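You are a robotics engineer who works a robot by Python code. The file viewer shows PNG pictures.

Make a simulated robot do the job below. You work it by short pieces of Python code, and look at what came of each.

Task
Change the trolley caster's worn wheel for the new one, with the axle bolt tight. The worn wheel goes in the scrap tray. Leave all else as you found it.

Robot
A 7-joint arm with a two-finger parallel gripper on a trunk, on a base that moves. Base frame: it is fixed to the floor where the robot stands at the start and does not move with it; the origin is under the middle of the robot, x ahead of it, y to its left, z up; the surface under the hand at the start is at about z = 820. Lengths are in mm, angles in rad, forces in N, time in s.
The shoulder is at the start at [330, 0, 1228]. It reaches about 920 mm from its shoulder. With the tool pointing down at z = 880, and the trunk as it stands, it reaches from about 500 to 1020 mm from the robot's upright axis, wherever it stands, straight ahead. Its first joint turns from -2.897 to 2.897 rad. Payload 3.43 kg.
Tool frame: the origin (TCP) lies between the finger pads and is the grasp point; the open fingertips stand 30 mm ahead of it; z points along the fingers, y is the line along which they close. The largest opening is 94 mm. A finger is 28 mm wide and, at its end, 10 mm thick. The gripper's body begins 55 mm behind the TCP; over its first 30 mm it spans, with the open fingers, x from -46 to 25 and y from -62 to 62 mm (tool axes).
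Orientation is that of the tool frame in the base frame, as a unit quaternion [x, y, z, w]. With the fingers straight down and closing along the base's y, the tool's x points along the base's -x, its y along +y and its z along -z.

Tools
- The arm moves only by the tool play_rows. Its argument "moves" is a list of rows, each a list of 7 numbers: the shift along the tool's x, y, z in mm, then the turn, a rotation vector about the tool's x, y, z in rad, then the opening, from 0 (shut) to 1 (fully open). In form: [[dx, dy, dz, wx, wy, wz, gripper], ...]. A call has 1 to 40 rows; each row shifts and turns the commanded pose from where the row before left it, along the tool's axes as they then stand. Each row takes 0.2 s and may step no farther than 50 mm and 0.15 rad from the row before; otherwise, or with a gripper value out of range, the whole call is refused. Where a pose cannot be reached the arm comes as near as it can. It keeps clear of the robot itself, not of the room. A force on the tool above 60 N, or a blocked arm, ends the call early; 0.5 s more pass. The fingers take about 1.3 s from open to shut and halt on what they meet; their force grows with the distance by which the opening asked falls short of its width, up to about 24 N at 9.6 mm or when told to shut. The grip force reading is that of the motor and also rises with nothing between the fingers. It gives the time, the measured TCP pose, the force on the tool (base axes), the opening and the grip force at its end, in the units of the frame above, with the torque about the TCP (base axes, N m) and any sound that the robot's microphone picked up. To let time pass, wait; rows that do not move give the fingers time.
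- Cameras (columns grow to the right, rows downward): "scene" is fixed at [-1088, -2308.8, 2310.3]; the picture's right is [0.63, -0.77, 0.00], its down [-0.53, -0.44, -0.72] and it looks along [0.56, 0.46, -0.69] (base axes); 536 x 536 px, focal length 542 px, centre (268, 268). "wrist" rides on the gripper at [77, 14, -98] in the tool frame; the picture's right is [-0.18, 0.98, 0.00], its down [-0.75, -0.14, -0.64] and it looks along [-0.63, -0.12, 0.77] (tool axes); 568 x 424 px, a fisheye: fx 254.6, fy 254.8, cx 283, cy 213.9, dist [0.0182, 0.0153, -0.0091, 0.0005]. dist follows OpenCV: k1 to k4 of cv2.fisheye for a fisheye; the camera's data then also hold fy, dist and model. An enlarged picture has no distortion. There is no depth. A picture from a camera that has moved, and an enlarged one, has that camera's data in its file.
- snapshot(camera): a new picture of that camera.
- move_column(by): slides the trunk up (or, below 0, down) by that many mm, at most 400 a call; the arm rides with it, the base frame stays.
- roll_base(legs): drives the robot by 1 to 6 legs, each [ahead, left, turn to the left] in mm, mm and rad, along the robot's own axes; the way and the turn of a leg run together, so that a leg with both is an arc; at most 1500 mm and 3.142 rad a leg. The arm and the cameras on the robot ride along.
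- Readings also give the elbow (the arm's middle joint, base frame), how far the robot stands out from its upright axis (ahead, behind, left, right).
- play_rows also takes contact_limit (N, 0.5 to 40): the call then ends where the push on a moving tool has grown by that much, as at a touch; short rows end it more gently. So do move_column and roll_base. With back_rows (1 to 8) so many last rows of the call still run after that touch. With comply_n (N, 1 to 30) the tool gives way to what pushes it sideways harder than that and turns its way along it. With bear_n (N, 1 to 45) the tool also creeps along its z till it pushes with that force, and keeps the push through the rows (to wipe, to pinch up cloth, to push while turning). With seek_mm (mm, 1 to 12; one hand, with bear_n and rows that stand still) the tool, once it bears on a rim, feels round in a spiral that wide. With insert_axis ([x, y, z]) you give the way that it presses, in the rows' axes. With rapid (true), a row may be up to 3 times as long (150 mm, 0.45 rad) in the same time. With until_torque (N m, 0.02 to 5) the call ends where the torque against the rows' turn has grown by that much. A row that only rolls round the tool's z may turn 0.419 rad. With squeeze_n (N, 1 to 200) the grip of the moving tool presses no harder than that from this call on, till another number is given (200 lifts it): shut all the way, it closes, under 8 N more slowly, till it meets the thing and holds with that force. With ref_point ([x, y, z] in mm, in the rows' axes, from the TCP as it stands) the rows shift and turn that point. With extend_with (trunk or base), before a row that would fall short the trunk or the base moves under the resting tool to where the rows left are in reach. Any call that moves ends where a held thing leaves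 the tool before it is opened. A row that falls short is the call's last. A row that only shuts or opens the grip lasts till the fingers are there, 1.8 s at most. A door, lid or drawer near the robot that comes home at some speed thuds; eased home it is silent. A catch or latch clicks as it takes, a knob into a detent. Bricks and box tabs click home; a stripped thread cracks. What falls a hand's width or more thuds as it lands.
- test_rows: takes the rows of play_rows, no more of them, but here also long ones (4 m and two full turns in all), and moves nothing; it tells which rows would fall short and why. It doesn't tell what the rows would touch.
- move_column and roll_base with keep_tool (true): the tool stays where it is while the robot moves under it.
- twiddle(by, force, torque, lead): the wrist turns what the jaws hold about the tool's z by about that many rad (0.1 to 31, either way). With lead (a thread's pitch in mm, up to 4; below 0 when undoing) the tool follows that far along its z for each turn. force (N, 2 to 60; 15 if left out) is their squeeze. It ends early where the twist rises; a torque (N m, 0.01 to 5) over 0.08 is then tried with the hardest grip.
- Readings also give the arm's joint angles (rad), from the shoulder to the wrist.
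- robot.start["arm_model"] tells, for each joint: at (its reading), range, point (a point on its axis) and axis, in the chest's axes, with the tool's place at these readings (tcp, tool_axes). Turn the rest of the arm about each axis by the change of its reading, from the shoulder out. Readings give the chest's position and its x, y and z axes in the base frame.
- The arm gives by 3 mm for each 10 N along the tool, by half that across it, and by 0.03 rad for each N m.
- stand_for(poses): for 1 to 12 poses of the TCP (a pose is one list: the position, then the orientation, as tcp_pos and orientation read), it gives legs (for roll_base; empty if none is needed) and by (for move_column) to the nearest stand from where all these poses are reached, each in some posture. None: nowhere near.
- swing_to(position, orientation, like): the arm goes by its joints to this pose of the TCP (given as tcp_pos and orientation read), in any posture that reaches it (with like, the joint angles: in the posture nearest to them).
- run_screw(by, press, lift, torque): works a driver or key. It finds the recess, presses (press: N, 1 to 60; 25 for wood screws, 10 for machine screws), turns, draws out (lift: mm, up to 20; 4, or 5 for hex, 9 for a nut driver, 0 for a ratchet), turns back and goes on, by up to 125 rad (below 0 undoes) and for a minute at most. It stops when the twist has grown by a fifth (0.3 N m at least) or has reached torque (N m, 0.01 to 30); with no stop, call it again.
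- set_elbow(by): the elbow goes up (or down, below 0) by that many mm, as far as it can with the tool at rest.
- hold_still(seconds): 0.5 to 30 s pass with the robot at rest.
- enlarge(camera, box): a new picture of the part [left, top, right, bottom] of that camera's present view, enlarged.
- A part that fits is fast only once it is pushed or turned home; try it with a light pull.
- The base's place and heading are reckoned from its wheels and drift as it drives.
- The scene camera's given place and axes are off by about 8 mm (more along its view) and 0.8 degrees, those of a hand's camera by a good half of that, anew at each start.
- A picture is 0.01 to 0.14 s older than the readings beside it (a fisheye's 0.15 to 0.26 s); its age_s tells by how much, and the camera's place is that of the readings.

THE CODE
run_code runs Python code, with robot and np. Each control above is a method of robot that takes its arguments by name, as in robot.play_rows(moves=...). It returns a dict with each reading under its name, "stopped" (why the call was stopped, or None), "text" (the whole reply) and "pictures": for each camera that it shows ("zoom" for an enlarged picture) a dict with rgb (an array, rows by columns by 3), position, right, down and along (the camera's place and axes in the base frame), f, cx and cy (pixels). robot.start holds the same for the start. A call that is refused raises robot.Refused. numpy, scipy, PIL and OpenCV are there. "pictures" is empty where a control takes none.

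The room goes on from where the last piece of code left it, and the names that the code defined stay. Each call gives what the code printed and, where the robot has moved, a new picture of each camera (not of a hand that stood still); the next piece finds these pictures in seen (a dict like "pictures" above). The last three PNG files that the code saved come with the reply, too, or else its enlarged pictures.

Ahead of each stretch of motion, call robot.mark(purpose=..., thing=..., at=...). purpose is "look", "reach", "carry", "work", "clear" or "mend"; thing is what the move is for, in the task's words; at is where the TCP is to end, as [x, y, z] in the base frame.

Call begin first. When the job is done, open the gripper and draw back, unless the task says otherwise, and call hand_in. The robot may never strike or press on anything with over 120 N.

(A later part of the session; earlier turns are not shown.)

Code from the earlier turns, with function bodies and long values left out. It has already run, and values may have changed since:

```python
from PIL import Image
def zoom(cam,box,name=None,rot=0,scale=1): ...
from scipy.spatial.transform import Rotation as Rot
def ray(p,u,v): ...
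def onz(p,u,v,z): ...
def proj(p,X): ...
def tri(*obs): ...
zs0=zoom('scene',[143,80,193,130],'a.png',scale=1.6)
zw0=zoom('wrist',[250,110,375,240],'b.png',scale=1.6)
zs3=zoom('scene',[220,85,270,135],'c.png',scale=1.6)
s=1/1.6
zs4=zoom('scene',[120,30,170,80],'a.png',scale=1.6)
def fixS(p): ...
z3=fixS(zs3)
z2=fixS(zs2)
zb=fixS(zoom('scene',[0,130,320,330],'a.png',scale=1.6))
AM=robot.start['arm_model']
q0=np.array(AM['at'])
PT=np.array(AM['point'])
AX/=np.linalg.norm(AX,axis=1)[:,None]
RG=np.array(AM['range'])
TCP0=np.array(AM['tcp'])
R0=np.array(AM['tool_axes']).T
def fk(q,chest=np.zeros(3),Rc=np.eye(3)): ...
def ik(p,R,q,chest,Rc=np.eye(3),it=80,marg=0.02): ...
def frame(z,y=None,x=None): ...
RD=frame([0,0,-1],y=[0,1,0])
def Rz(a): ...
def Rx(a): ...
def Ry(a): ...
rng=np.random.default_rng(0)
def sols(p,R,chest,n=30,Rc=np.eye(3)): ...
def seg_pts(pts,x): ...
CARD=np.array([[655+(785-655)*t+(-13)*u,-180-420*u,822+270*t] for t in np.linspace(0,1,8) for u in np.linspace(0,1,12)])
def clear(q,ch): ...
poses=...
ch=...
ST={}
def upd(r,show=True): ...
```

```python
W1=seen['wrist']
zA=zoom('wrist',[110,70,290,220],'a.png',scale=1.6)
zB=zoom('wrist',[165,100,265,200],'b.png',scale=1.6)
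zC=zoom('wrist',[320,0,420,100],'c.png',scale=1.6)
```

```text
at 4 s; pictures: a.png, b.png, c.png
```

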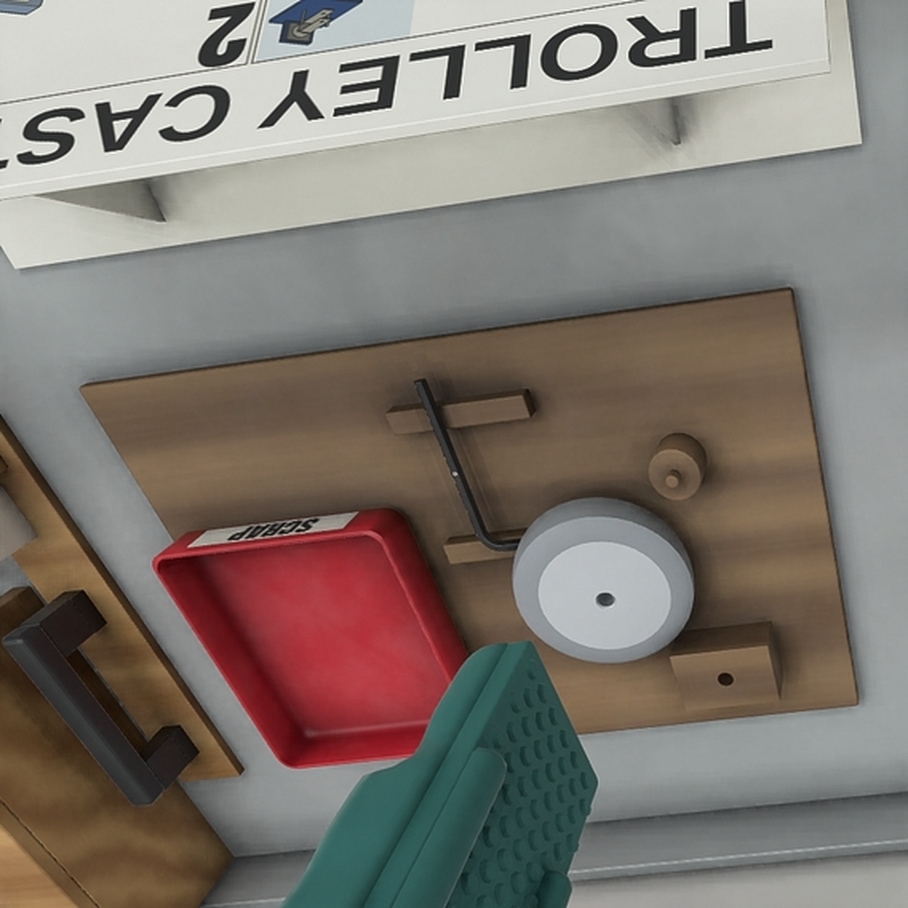

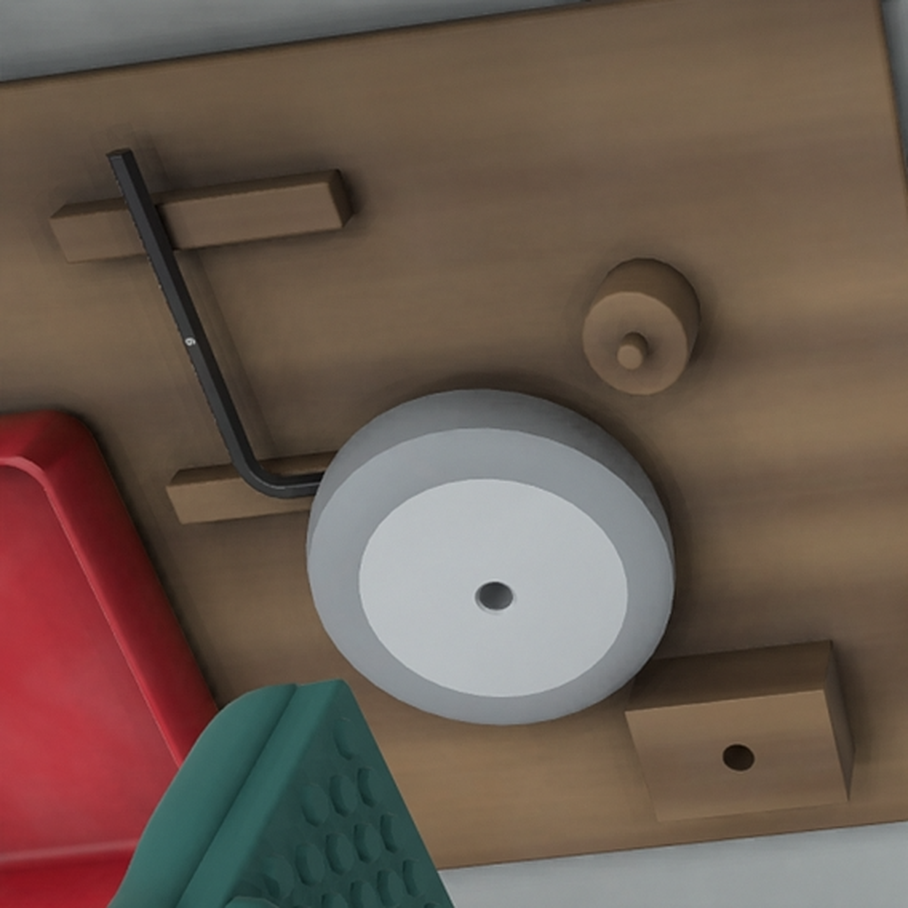

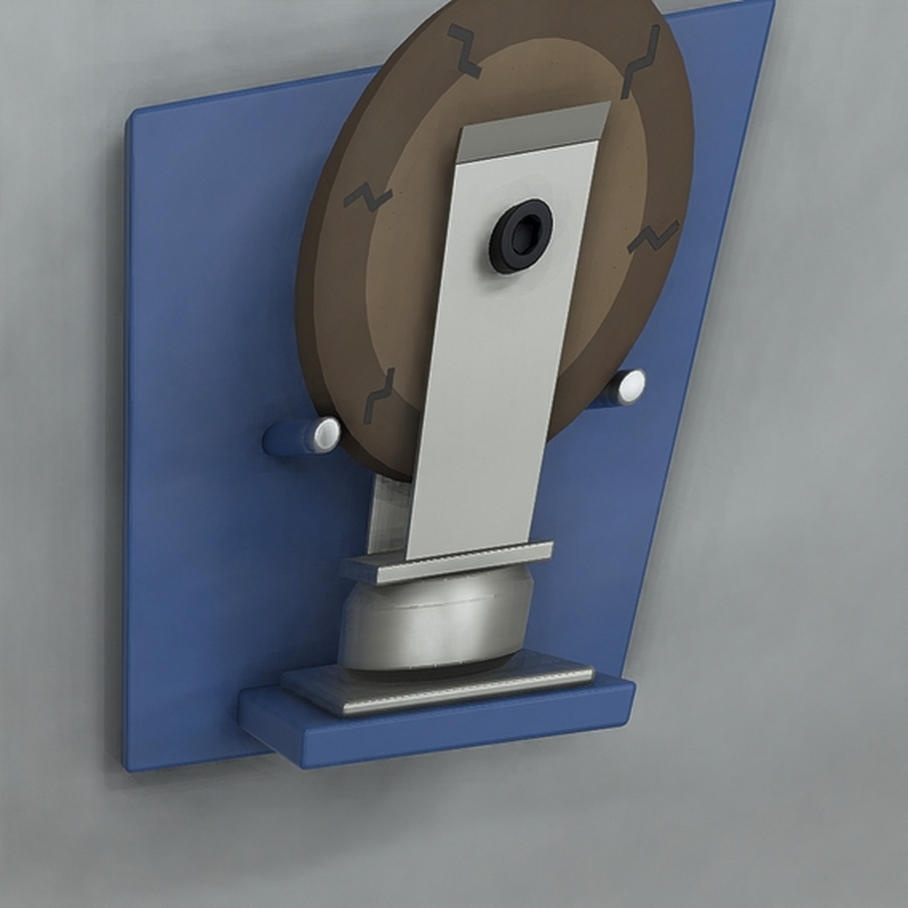

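```python
def T(*o): return tri(*[(p,u*s,v*s) for p,u,v in o])
print('bolt',T((zw0,448,461),(zC,526,234)),T((zw0,448,461),(zC,526,234),(fixS(zs0),317,205)))
print('pinR',T((zw0,274,569),(zC,327,434)),'pinL',T((zw0,625,530),(zC,632,385)))
print('fork FR',T((zw0,362,393),(zC,456,164)),'FL',T((zw0,524,373),(zC,600,139)))
print('lip R',T((zw0,360,372),(zC,463,127)),'L',T((zw0,525,354),(zC,610,102)))
print('fork back R',T((zw0,385,680),(zC,407,559)),'L',T((zw0,529,665),(zC,529,542)))
print('baseFR',T((zw0,46,187),(zC,133,113)),'baseBR',T((zw0,153,712),(zC,129,771)))
print('upr',T((zw0,283,881),(zC,304,768)),T((zw0,666,845),(zC,628,724)))
print('crack',T((zw0,247,403),(zC,345,205)),T((zw0,643,415),(zC,677,224)),T((zw0,318,562),(zC,367,423)))
print('new wheel',T((zB,494,596),(z3,347,289)))
print('block hole',T((zB,738,757),(z3,371,195)))
print('key 6',T((zB,190,342),(z3,337,490)))
print('key bend',T((zB,256,478),(z3,420,447)))
print('rail1 corner',T((zB,50,217),(z3,328,577)),T((zB,68,262),(z3,351,561)))
print('tray c',T((zA,155,562),(z2,483,381)),T((zA,288,767),(z2,650,280)),T((zA,385,530),(z2,318,302)))
```

```text
bolt (array([778.751,  -1.257, 896.05 ]), [1.4, 1.4]) (array([774.9  ,  -2.451, 910.42 ]), [3.88, 6.51, 4.84])
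pinR (array([811.01 , -48.176, 881.547]), [1.33, 1.33]) pinL (array([816.445,  41.022, 880.107]), [1.84, 1.84])
fork FR (array([761.417, -18.815, 888.595]), [1.4, 1.4]) FL (array([763.654,  18.698, 887.765]), [1.53, 1.53])
lip R (array([755.031, -18.459, 890.467]), [1.36, 1.36]) L (array([757.511,  19.008, 890.269]), [1.58, 1.58])
fork back R (array([845.364, -24.547, 890.324]), [1.47, 1.47]) L (array([848.23 ,  13.128, 888.928]), [1.88, 1.88])
baseFR (array([726.743, -91.95 , 816.361]), [0.82, 0.82]) baseBR (array([ 900.548, -102.728,  819.457]), [1.17, 1.17])
upr (array([892.514, -60.266, 912.695]), [1.16, 1.16]) (array([899.884,  43.234, 910.086]), [2.28, 2.28])
crack (array([763.046, -45.986, 881.508]), [0.94, 0.94]) (array([783.873,  46.345, 880.477]), [1.94, 1.94]) (array([810.635, -36.653, 882.047]), [1.33, 1.33])
new wheel (array([1019.548, -376.155,  879.195]), [0.35, 0.35])
block hole (array([1085.504, -327.915,  871.926]), [0.1, 0.1])
key 6 (array([ 945.876, -436.197,  857.373]), [0.46, 0.46])
key bend (array([ 985.062, -436.695,  856.373]), [0.26, 0.26])
rail1 corner (array([ 912.415, -461.107,  848.71 ]), [0.01, 0.01]) (array([ 923.287, -461.463,  849.985]), [0.09, 0.09])
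tray c (array([ 958.043, -611.914,  872.4  ]), [1.13, 1.13]) (array([1099.13 , -618.486,  877.285]), [4.04, 4.04]) (array([ 965.151, -480.612,  873.39 ]), [2.78, 2.78])
at 4 s; pictures: none, as the robot has not moved
```

```python
for z in (870,880,890,900):
    a=onz(zB,308*s,560*s,z);b=onz(zB,675*s,570*s,z);c=onz(zB,360*s,585*s,z);d=onz(zB,627*s,592*s,z)
    print(z,np.linalg.norm(a-b),np.linalg.norm(c-d),onz(zB,494*s,596*s,z))
print('board',T((zA,82,385),(z2,395,497)))
for z in (825,830,835):
    print(z,[onz(zA,u*s,v*s,z) for u,v in ((82,385),(793,290),(857,704))], onz(zB,650*s,305*s,z))
for z in (860,870,880): print(z,'stand',onz(zB,636*s,343*s,z),onz(zB,631*s,354*s,z))
zS1=fixS(zoom('scene',[170,0,220,50],'a.png',scale=1.6))
zF1=zoom('wrist',[150,160,250,260],'b.png',scale=1.6)
zF2=zoom('wrist',[340,130,440,230],'c.png',scale=1.6)
for d in (47,-47,57,-57):
    for dx in (-14,14):
        X=ST['p']+ST['R']@[dx,d,30]
        print(d,dx,proj(zS1,X)*1.6,proj(zF1 if d<0 else zF2,X)*1.6)
```

```text
870 99.75318146401355 73.19596646664057 [1024.121 -380.086  870.   ]
880 97.719891992672 71.70399813262829 [1019.516 -376.05   880.   ]
890 95.68660252133058 70.21202979861602 [1014.911 -372.014  890.   ]
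900 93.6533130499891 68.72006146460377 [1010.306 -367.979  900.   ]
board (array([ 874.777, -616.098,  837.135]), [1.51, 1.51])
825 [array([ 875.288, -624.848,  825.   ]), array([ 899.912, -244.82 ,  825.   ]), array([1147.637, -262.081,  825.   ])] [ 969.216 -324.755  825.   ]
830 [array([ 874.569, -620.715,  830.   ]), array([ 898.962, -244.234,  830.   ]), array([1144.375, -261.334,  830.   ])] [ 967.62  -323.423  830.   ]
835 [array([ 873.849, -616.582,  835.   ]), array([ 898.013, -243.648,  835.   ]), array([1141.113, -260.587,  835.   ])] [ 966.023 -322.091  835.   ]
860 stand [ 966.801 -322.035  860.   ] [ 969.333 -324.219  860.   ]
870 stand [ 963.433 -319.24   870.   ] [ 965.914 -321.38   870.   ]
880 stand [ 960.065 -316.445  880.   ] [ 962.496 -318.541  880.   ]
47 -14 [333.535 601.529] [142.387 539.881]
47 14 [267.791 628.524] [145.364 228.133]
-47 -14 [554.228 676.424] [604.19  444.948]
-47 14 [488.711 704.259] [463.879 146.27 ]
57 -14 [310.45  593.695] [264.874 521.26 ]
57 14 [244.685 620.603] [284.073 204.268]
-57 -14 [578.107 684.527] [487.619 462.669]
-57 14 [512.617 712.454] [334.454 168.538]
at 4 s; pictures: a.png, b.png, c.png
```

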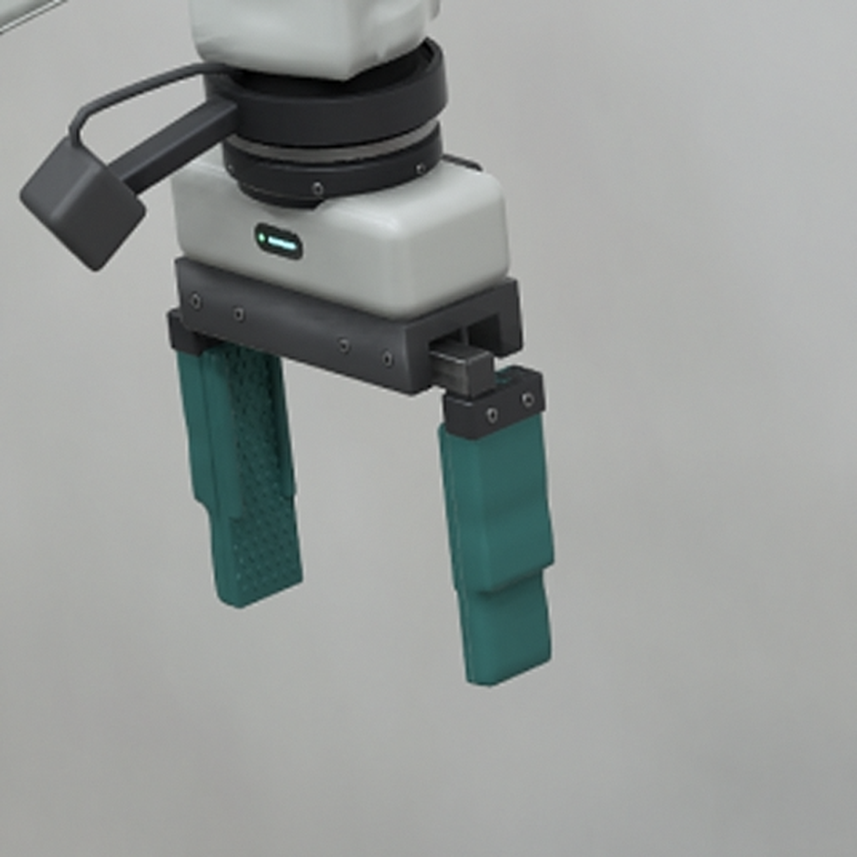

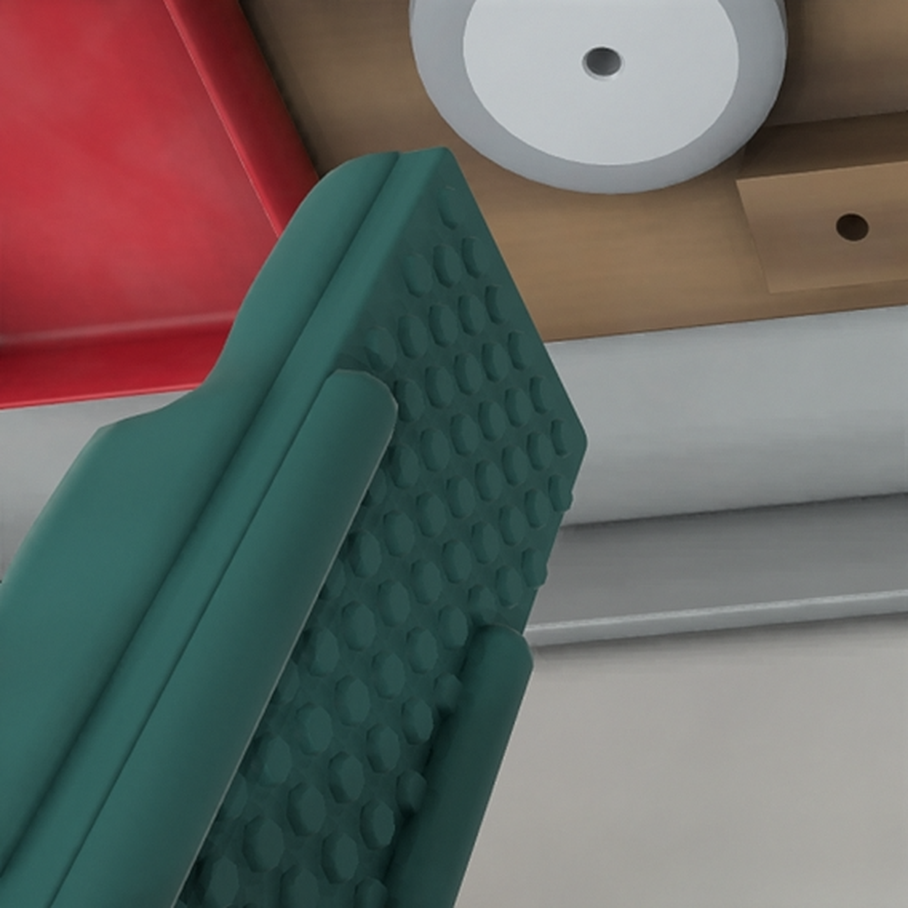

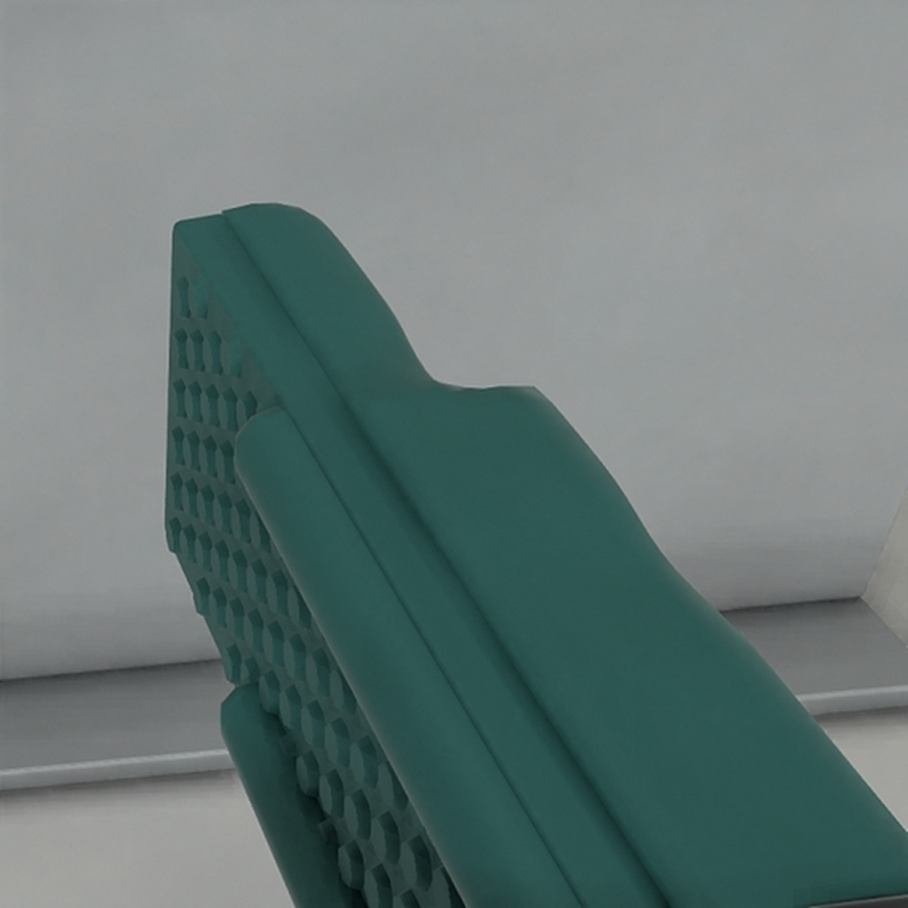

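```python
from scipy.optimize import least_squares
def xf(p,t,rv=(0,0,0),about=None):
    q=dict(p);R=Rot.from_rotvec(rv).as_matrix()
    c=np.array(p['position'],float) if about is None else np.array(about,float)
    q['position']=c+R@(np.array(p['position'])-c)+np.array(t)
    for k in('right','down','along'):q[k]=R@np.array(p[k])
    return q
DR=np.array([-2,-14,0.])
zs0n,z3n,z2n,zw0n=[xf(p,DR) for p in (fixS(zs0),z3,z2,zw0)]
print('bolt',T((zw0n,448,461),(zC,526,234)),T((zw0n,448,461),(zC,526,234),(zs0n,317,205)))
print('pinR',T((zw0n,274,569),(zC,327,434),(zs0n,486,251)),'pinL',T((zw0n,625,530),(zC,632,385),(zs0n,319,177)))
print('baseFR',T((zw0n,46,187),(zC,133,113),(zs0n,425,557)))
print('new wheel',T((zB,494,596),(z3n,347,289)))
print('block hole',T((zB,738,757),(z3n,371,195)))
print('key 6',T((zB,190,342),(z3n,337,490)))
print('key bend',T((zB,256,478),(z3n,420,447)))
print('rail1 corner',T((zB,50,217),(z3n,328,577)),T((zB,68,262),(z3n,351,561)))
print('board',T((zA,82,385),(z2n,395,497)))
print('tray c',T((zA,155,562),(z2n,483,381)),T((zA,288,767),(z2n,650,280)),T((zA,385,530),(z2n,318,302)))
zK=zoom('wrist',[165,110,205,150],'a.png',scale=1.6)
zK2=zoom('scene',[232,100,262,130],'b.png',scale=1.6)
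```

```text
bolt (array([776.279, -10.166, 903.523]), [4.91, 4.91]) (array([774.784, -10.933, 910.224]), [6.02, 4.81, 2.05])
pinR (array([805.808, -56.331, 896.552]), [6.09, 4.94, 1.95]) pinL (array([811.395,  30.287, 894.078]), [5.51, 4.36, 2.28])
baseFR (array([724.835, -99.116, 833.789]), [6.37, 5.21, 2.14])
new wheel (array([1025.215, -380.62 ,  871.688]), [1.91, 1.91])
block hole (array([1092.466, -331.514,  863.835]), [1.98, 1.98])
key 6 (array([ 950.17 , -441.485,  850.371]), [2.05, 2.05])
key bend (array([ 989.89 , -441.929,  849.199]), [2.6, 2.6])
rail1 corner (array([ 916.174, -466.688,  841.916]), [2.6, 2.6]) (array([ 927.187, -467.043,  843.148]), [2.48, 2.48])
board (array([ 877.645, -623.252,  830.964]), [3.92, 3.92])
tray c (array([ 961.866, -619.141,  866.173]), [3.1, 3.1]) (array([1104.631, -625.552,  870.813]), [5.45, 5.45]) (array([ 969.534, -486.45 ,  866.581]), [5.06, 5.06])
at 4 s; pictures: a.png, b.png
```

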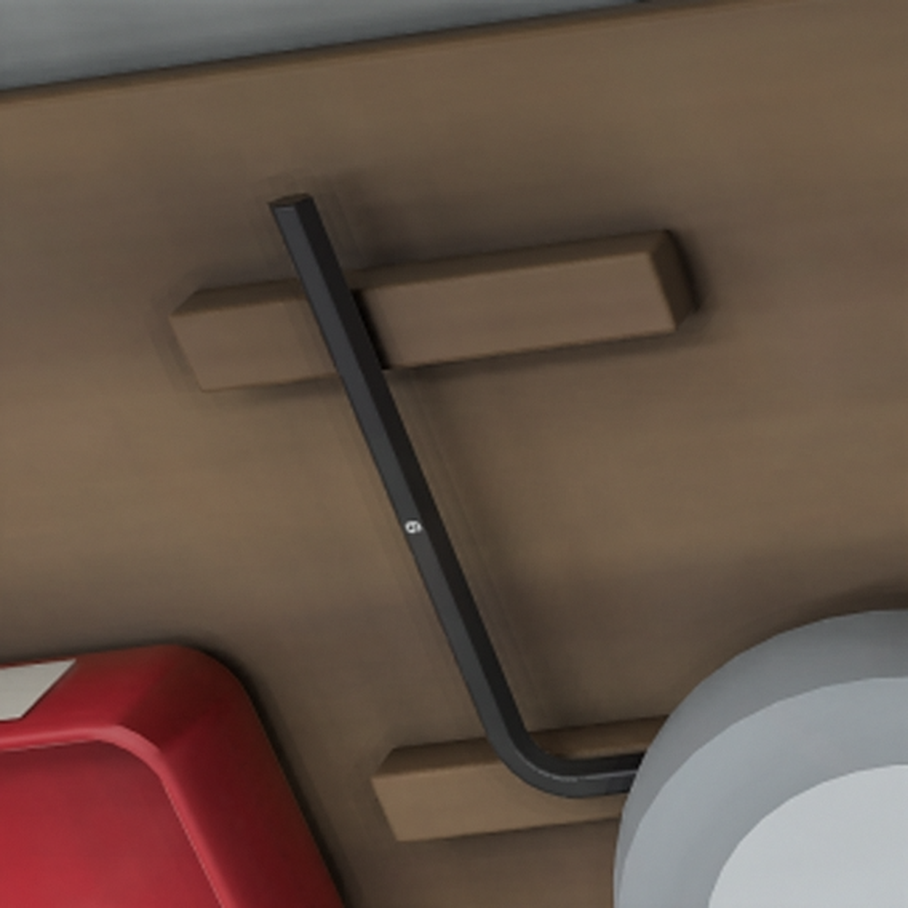

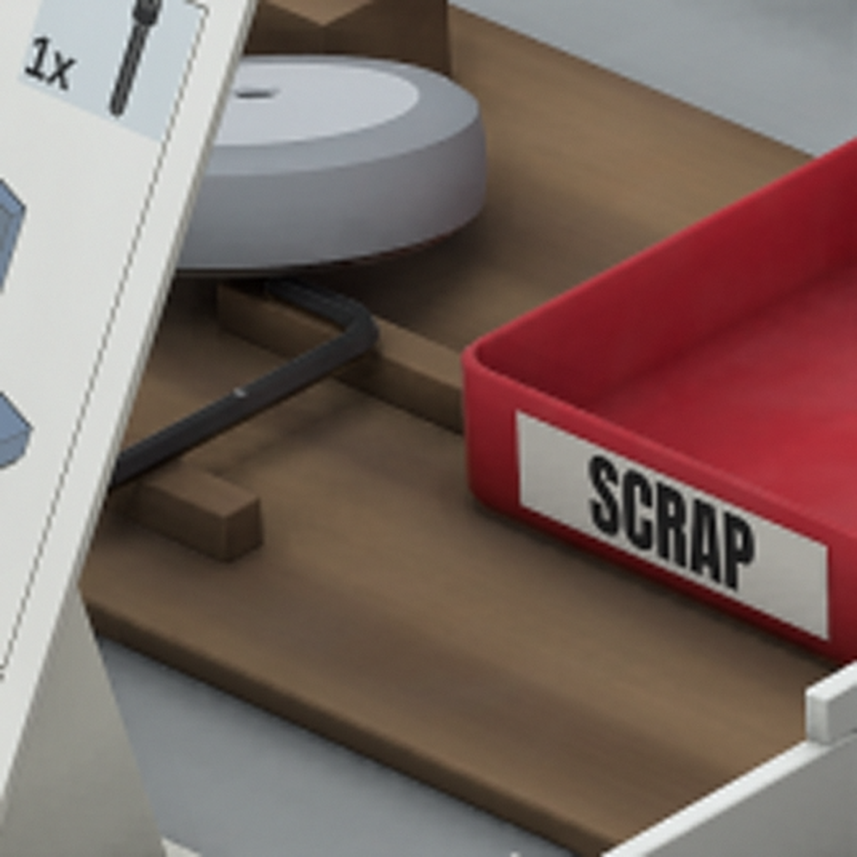

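```python
zS00=zs4
# raw scene zooms (undo the hand correction)
def raw(p):
    q=dict(p); q['cx']=p['cx']+4/9288*p['f']; q['cy']=p['cy']+22/9288*p['f']; return q
zS1r=raw(zS1)
tcp0=np.array(robot.start['tcp_pos']);Rt0=Rot.from_quat(robot.start['orientation']).as_matrix()
tcp1=ST['p'].copy();Rt1=ST['R'].copy()
OBS={ # name: list of (kind,pic,u,v)
'bolt':[('w0',zw0,448,461),('w1',zC,526,234),('s',zs0,317,205)],
'pinR':[('w0',zw0,274,569),('w1',zC,327,434),('s',zs0,486,251)],
'pinL':[('w0',zw0,625,530),('w1',zC,632,385),('s',zs0,319,177)],
'baseFR':[('w0',zw0,46,187),('w1',zC,133,113),('s',zs0,425,557)],
'baseFL':[('w0',zw0,784,92),('s',zs0,80,390)],
'baseBR':[('w0',zw0,153,712),('w1',zC,129,771)],
'forkR':[('w0',zw0,362,393),('w1',zC,456,164)],'forkL':[('w0',zw0,524,373),('w1',zC,600,139)],
'forkBR':[('w0',zw0,385,680),('w1',zC,407,559)],'forkBL':[('w0',zw0,529,665),('w1',zC,529,542)],
'uprR':[('w0',zw0,283,881),('w1',zC,304,768)],'uprL':[('w0',zw0,666,845),('w1',zC,628,724),('s',zs0,475,9)],
'cr1':[('w0',zw0,247,403),('w1',zC,345,205)],'cr2':[('w0',zw0,643,415),('w1',zC,677,224)],
'new':[('w1',zB,494,596),('s',zs3,347,289)],'hole':[('w1',zB,738,757),('s',zs3,371,195)],
'six':[('w1',zK,413,527),('s',zK2,239,393)],'r1a':[('w1',zK,171,317),('s',zK2,227,520)],'r1b':[('w1',zK,204,391),('s',zK2,261,498)],
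'blk1':[('w1',zB,626,711),('s',zs3,391,243)],'blk2':[('w1',zB,657,821),('s',zs3,473,202)],
}
FING=[('s0',zs4,[14,47.5,30],(267,613)),('s0',zs4,[-14,47.5,30],(330,585)),('s1',zS1r,[14,47.5,30],(240,607)),('s1',zS1r,[-14,47.5,30],(302,581)),
 ('w',zF1,[14,-48.5,30],(445,148)),('w',zF1,[-14,-48.5,30],(588,440)),('w',zF2,[14,48.5,30],(174,222)),('w',zF2,[-14,48.5,30],(166,545))]
names=list(OBS)
def wfix(p,Rt,w): return xf(p,Rt@w[:3],Rt@w[3:6])
def driftf(p,d): return xf(p,[d[0],d[1],d[3]],[0,0,d[2]],about=[225,-172,0])
def cams(x):
    sc,w,d=x[:6],x[6:12],x[12:16]
    return {'s':lambda p:xf(p,sc[:3],sc[3:]),'w1':lambda p:wfix(p,Rt1,w),'w0':lambda p:driftf(wfix(p,Rt0,w),d)}
def res(x):
    C=cams(x);d=x[12:16];r=[]
    for i,n in enumerate(names):
        X=x[16+3*i:19+3*i]
        for k,p,u,v in OBS[n]: r+=list((proj(C[k](p),X)*1.6-[u,v])/2.5)
    for k,p,t,uv in FING:
        if k=='s0':
            X=tcp0+Rt0@t;X=np.array([225,-172,0])+Rz(d[2])@(X-[225,-172,0])+[d[0],d[1],d[3]];r+=list((proj(C['s'](p),X)*1.6-uv)/4)
        elif k=='s1': r+=list((proj(C['s'](p),tcp1+Rt1@t)*1.6-uv)/4)
        else: r+=list((proj(C['w1'](p),tcp1+Rt1@t)*1.6-uv)/8)
    r+=list(x[:3]/15)+list(x[3:6]/0.012)+list(x[6:9]/3)+list(x[9:12]/0.006)+list(d/[12,12,0.015,1.5])
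    return np.array(r)
x0=np.r_[np.zeros(16),np.concatenate([T(*[(p,u,v) for k,p,u,v in OBS[n]])[0] for n in names])]
o=least_squares(res,x0,x_scale='jac');XB=o.x
print('cost',o.cost,len(o.fun),'scene',XB[:6],'wrist',XB[6:12],'drift',XB[12:16])
for i,n in enumerate(names):print(n,XB[16+3*i:19+3*i])
CB=cams(XB)
```

```text
cost 15.557386732880968 126 scene [ 2.712 13.149  7.589  0.001  0.012 -0.009] wrist [ 0.187 -1.774 -0.218 -0.007 -0.001 -0.006] drift [ 7.853 -8.258  0.001 -1.43 ]
bolt [777.822  -6.669 911.445]
pinR [809.33  -51.287 896.608]
pinL [814.168  34.545 895.424]
baseFR [728.578 -93.686 834.619]
baseFL [739.313  86.175 832.284]
baseBR [ 897.248 -103.02   833.944]
forkR [761.23  -23.556 904.005]
forkL [763.135  12.407 903.697]
forkBR [842.73  -28.334 904.043]
forkBL [845.252   8.001 903.168]
uprR [889.034 -62.592 924.309]
uprL [895.035  37.504 923.41 ]
cr1 [763.01  -49.604 896.728]
cr2 [782.566  39.226 896.61 ]
new [1025.964 -377.142  868.346]
hole [1094.07  -327.943  859.35 ]
six [ 950.241 -437.429  847.982]
r1a [ 916.614 -462.397  840.419]
r1b [ 927.458 -462.613  840.992]
blk1 [1072.509 -355.724  859.466]
blk2 [1111.437 -358.473  859.57 ]
at 4 s; pictures: none, as the robot has not moved
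```

```python
from PIL import ImageDraw
cB=CB['w1'](zB);cS=CB['s'](zK2)
def circ(c,n,r,N=120):
    n=np.array(n,float);n/=np.linalg.norm(n);a=np.cross(n,[1,0,0.]);a/=np.linalg.norm(a);b=np.cross(n,a)
    t=np.linspace(0,2*np.pi,N);return np.array(c)+r*(np.cos(t)[:,None]*a+np.sin(t)[:,None]*b)
def onplane(p,u,v,c,n):
    o,d=ray(p,u,v);return o+d*((np.array(c)-o)@n)/(d@n)
hubW=[(360,585),(627,592),(490,479),(503,696),(400,510),(590,520),(400,665),(600,660)]
hubS=[(420,98),(200,147),(300,139),(380,120),(300,64),(380,76)]
def rr(x):
    c=x[:3];n=np.array([x[3],x[4],1.]);n/=np.linalg.norm(n);r=[]
    for u,v in hubW:r.append(np.linalg.norm(onplane(cB,u*s,v*s,c,n)-c)-x[5])
    for u,v in hubS:r.append((np.linalg.norm(onplane(cS,u*s,v*s,c,n)-c)-x[5])*0.5)
    r+=list((proj(cB,c)*1.6-[494,596])*0.3)+list((proj(cS,c)*1.6-[255,94])*0.2)
    return r
o=least_squares(rr,[1026,-377,868,0.1,0.1,36]);print(o.x,o.fun)
wc=o.x[:3];wn=np.array([o.x[3],o.x[4],1.]);wn/=np.linalg.norm(wn);print('tilt',np.degrees(np.arccos(wn[2])),'dir',np.degrees(np.arctan2(wn[1],wn[0])))
def overlay(p,curves,name,sc=1.6):
    im=Image.fromarray(p['rgb']);im=im.resize((int(im.width*sc),int(im.height*sc)),Image.LANCZOS);d=ImageDraw.Draw(im)
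    cols=['red','lime','yellow','cyan','magenta','orange']
    for i,C in enumerate(curves):
        P=[tuple(proj(p,X)*sc) for X in C]
        if len(P)==1:
            u,v=P[0];d.line([(u-6,v),(u+6,v)],fill=cols[i%6]);d.line([(u,v-6),(u,v+6)],fill=cols[i%6])
        else:d.line(P,fill=cols[i%6],width=1)
    im.save(name)
cv=[circ(wc,wn,o.x[5]),circ(wc,wn,48),circ(wc-13*wn,wn,50),circ(wc-26*wn,wn,48)]
overlay(cB,cv,'a.png');overlay(cS,cv,'b.png')
```

```text
[1026.631 -377.569  865.408    0.156    0.188   35.452] [ 0.195  0.282  0.194 -0.446 -0.597 -0.381  0.841  0.481  0.144  1.051 -0.137 -0.566 -0.088 -1.543  0.482 -0.796  0.893  1.985]
tilt 13.719109197819796 dir 50.27503984622454
at 4 s; pictures: a.png, b.png
```

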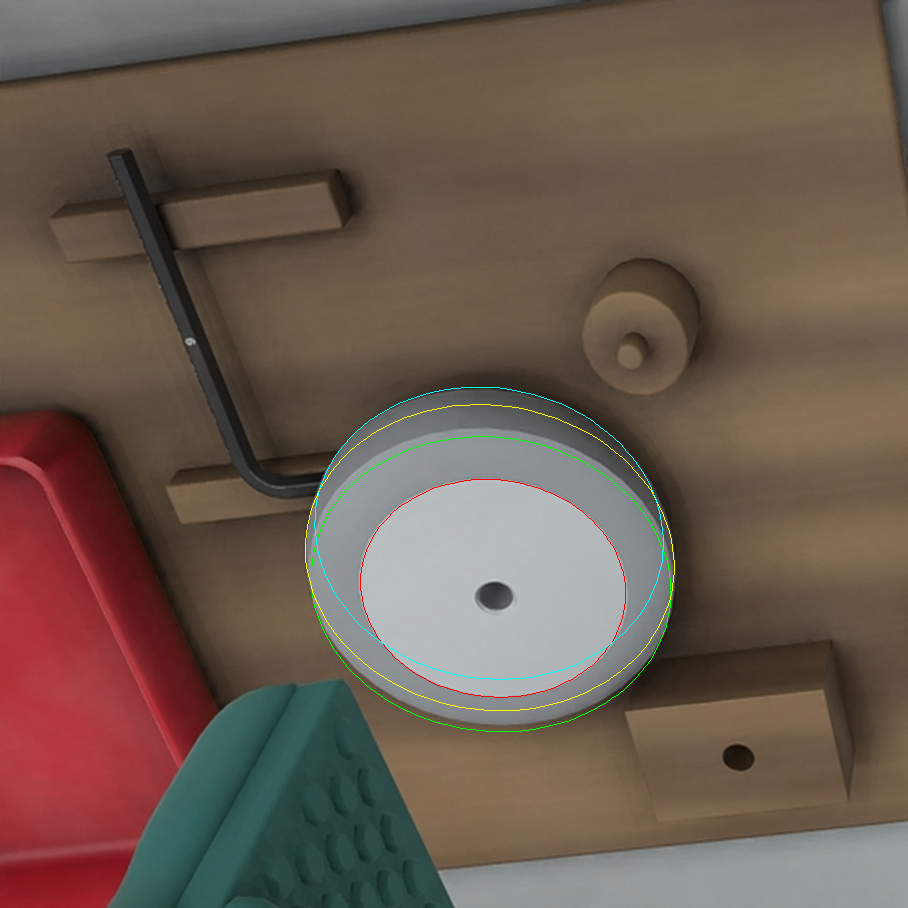

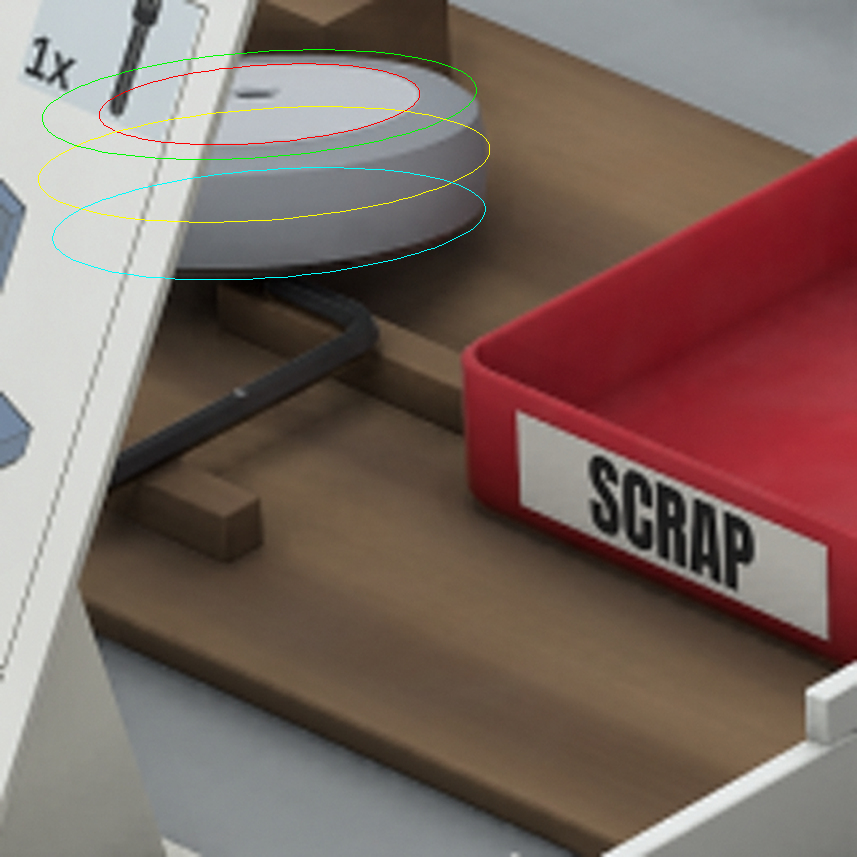

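```python
from scipy.spatial.transform import Slerp
cK=CB['w1'](zK)
for nm,(u,v) in dict(end=(291,203),mid=(413,527),b0=(498,720),sh=(600,783),sh2=(632,782)).items(): print(nm,onz(cK,u*s,v*s,847.5))
print('rails',[onz(cK,u*s,v*s,841) for u,v in ((171,317),(204,391),(648,252),(676,331),(373,779),(398,841))])
CMD={'p':ST['p'].copy(),'R':ST['R'].copy(),'g':1.0}
def mkrows(wps,step=40,astep=0.13,p=None,R=None,g=None,ease=True,blend=0):
    """wps: list of (pos,R,grip); polyline, optional corner smoothing"""
    p=CMD['p'].copy() if p is None else p; R=CMD['R'].copy() if R is None else R; g=CMD['g'] if g is None else g
    P=[p];Rs=[R];G=[g];u=[0]
    for w in wps:
        pp=np.array(w[0],float);RR=Rs[-1] if w[1] is None else w[1];gg=G[-1] if len(w)<3 or w[2] is None else w[2]
        st=w[3] if len(w)>3 else step
        L=max(np.linalg.norm(pp-P[-1])/st,Rot.from_matrix(Rs[-1].T@RR).magnitude()/astep,1e-3)
        P.append(pp);Rs.append(RR);G.append(gg);u.append(u[-1]+L)
    u=np.array(u);P=np.array(P);sl=Slerp(u,Rot.from_matrix(np.array(Rs)))
    if ease and u[-1]>2:
        n=int(np.ceil(u[-1]+1.5));w=np.ones(n);w[0]=0.5;w[-1]=0.35;w[-2]=min(w[-2],0.75)
    else:
        n=int(np.ceil(u[-1]-1e-6));w=np.ones(max(n,1))
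    t=np.cumsum(w)/w.sum()*u[-1];t[-1]=u[-1]
    f=lambda tt:np.array([np.interp(tt,u,P[:,k]) for k in range(3)])
    rows=[];path=[]
    for ti in t:
        b=min(blend,ti,u[-1]-ti)
        pp=np.mean([f(ti+d) for d in np.linspace(-b,b,7)],axis=0) if b>0 else f(ti)
        RR=sl(min(ti,u[-1])).as_matrix();gg=float(np.clip(np.interp(ti,u,G),0,1))
        rows.append([*map(float,R.T@(pp-p)),*map(float,Rot.from_matrix(R.T@RR).as_rotvec()),gg]);p,R=pp,RR;path.append((p,R,gg))
    return rows,path
def simpath(path,q=None,verbose=True):
    q=ST['q'].copy() if q is None else q;worst=0;cl=1e9
    for p,R,g in path:
        q,e=ik(p,R,q,ST['ch'],ST['Rc']);worst=max(worst,e);cl=min(cl,clear(q,ST['ch']))
    if verbose:print('rows',len(path),'err',round(worst,4),'card clearance',round(cl),'q',q,'elbow',fk(q,ST['ch'])[2][3])
    return q
def sync():
    CMD['p']=ST['p'].copy();CMD['R']=ST['R'].copy()
def brief(r):
    print('t',r['clock'],'tcp',r['tcp_pos'],'F',r['ft_force'],'T',r['ft_torque'],'w',r['gripper_width'],'gf',r['grasp_force'],'| stop:',r['stopped'])
    print('   q',r['joint angles'],'elbow',r['elbow'],'dp',ST['p']-CMD['p'],'dR',Rot.from_matrix(ST['R']@CMD['R'].T).as_rotvec(),{k:v for k,v in r.items() if 'sound' in k or 'mean' in k})
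def play(rows,path,full=False,**kw):
    for i in range(0,len(rows),40):
        r=upd(robot.play_rows(moves=rows[i:i+40],**kw),full)
        j=min(i+40,len(rows))-1
        CMD['p'],CMD['R'],CMD['g']=path[j][0].copy(),path[j][1].copy(),path[j][2]
        if not full:brief(r)
        if r['stopped']:
            sync();break
    return r
def go(wps,step=40,astep=0.13,ease=True,blend=0,hold=0,full=False,**kw):
    rows,path=mkrows(wps,step,astep,ease=ease,blend=blend)
    for _ in range(hold):rows.append([0,0,0,0,0,0,rows[-1][6]]);path.append(path[-1])
    return play(rows,path,full,**kw)
a=onz(cK,291*s,203*s,847.5);b=onz(cK,498*s,720*s,847.5);ky=np.arctan2(b[1]-a[1],b[0]-a[0]);print('key yaw',np.degrees(ky))
RK=Rz(ky)@frame([0,0.5,-0.866],x=[1,0,0])
kg=np.array([948,-437.4,844.5])
pre=kg-RK[:,2]*125
mid=Rz(-np.pi/2)@RD
wps=[([940,-350,1150],Rx(0.2)@mid,0.6),(pre,RK,0.16)]
rows,path=mkrows(wps,blend=3);simpath(path);print(pre);print(robot.test_rows(moves=rows)['text'])
```

```text
end [ 903.247 -433.793  847.5  ]
mid [ 950.505 -437.857  847.5  ]
b0 [ 981.894 -438.606  847.5  ]
sh [ 994.809 -427.154  847.5  ]
sh2 [ 995.571 -422.037  847.5  ]
rails [array([ 916.443, -462.129,  841.   ]), array([ 927.394, -462.632,  841.   ]), array([ 920.339, -388.674,  841.   ]), array([ 931.777, -389.195,  841.   ]), array([ 990.028, -466.156,  841.   ]), array([1000.894, -467.094,  841.   ])]
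key yaw -3.501837044437516
rows 27 err 0.0 card clearance 170 q [ 0.263  1.296  1.782  0.998 -1.283 -1.747  1.881] elbow [ 883.916 -299.091 1249.108]
[ 944.182 -499.785  952.752]
every row is in reach
at 4 s; pictures: scene, wrist
```

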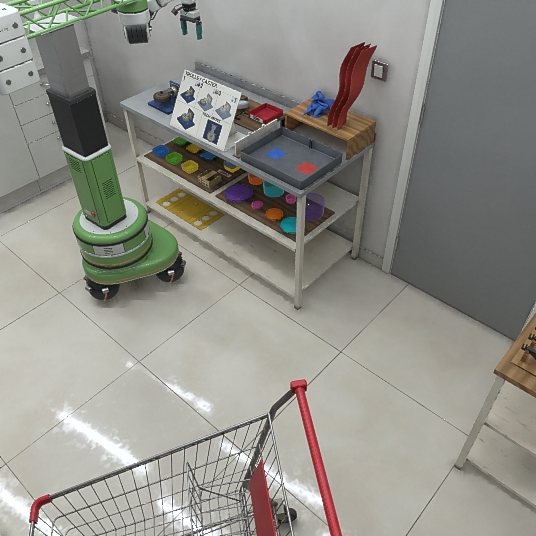

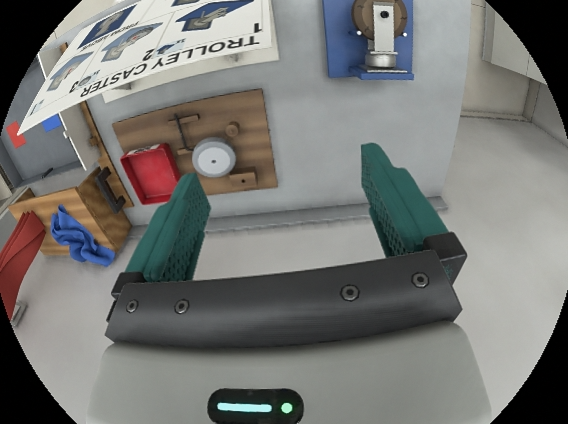

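```python
robot.mark(purpose='reach',thing='hex key',at=list(map(float,kg-RK[:,2]*25)))
r=play(rows,path)
```

```text
t 10.6 tcp [943.0, -496.0, 951.8] F [-0.6, 0.0, -0.5] T [0.02, 0.0, 0.0] w 19.0 gf 0.1 | stop: None
   q [0.278, 1.356, 1.897, 1.007, -1.4, -1.684, 1.861] elbow [886.5, -303.9, 1261.6] dp [-1.182  3.785 -0.952] dR [ 0.001 -0.     0.001] {}
at 11 s; pictures: scene, wrist
```

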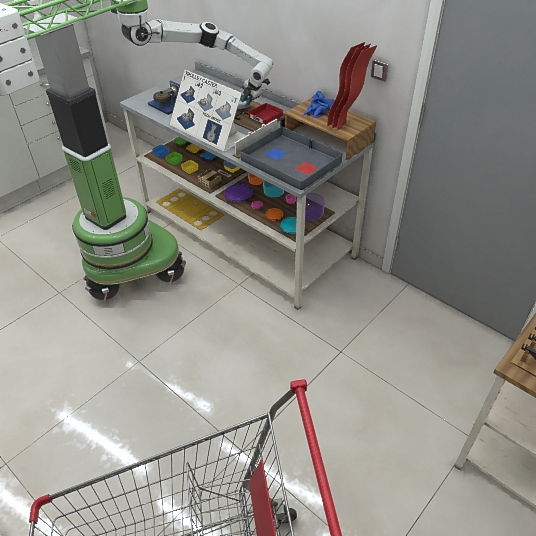

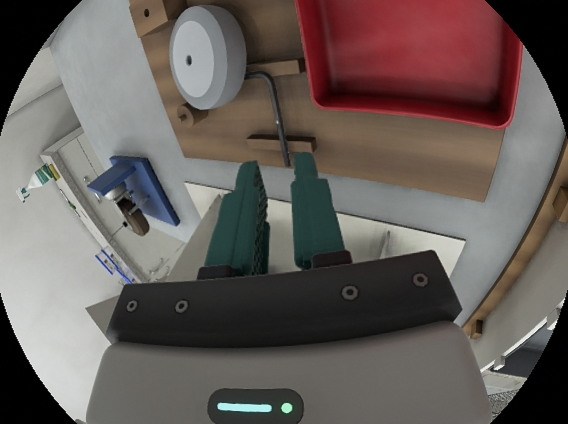

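```python
def wz(box,name=None,scale=1.6):
    p=zoom('wrist',box,name,scale=scale);p['Rt']=ST['R'].copy();p['tcp']=ST['p'].copy();return p
z2a=wz([225,55,345,175],'a.png')
z2b=wz([125,0,275,150],'b.png')
z2c=wz([85,145,185,245],'c.png')
print(z2a['position'],seen['wrist']['position'],z2a['f'])
```

```text
[1013.6 -564.2 1029.6] [1013.6 -564.2 1029.6] 991.5
at 11 s; pictures: a.png, b.png, c.png
```

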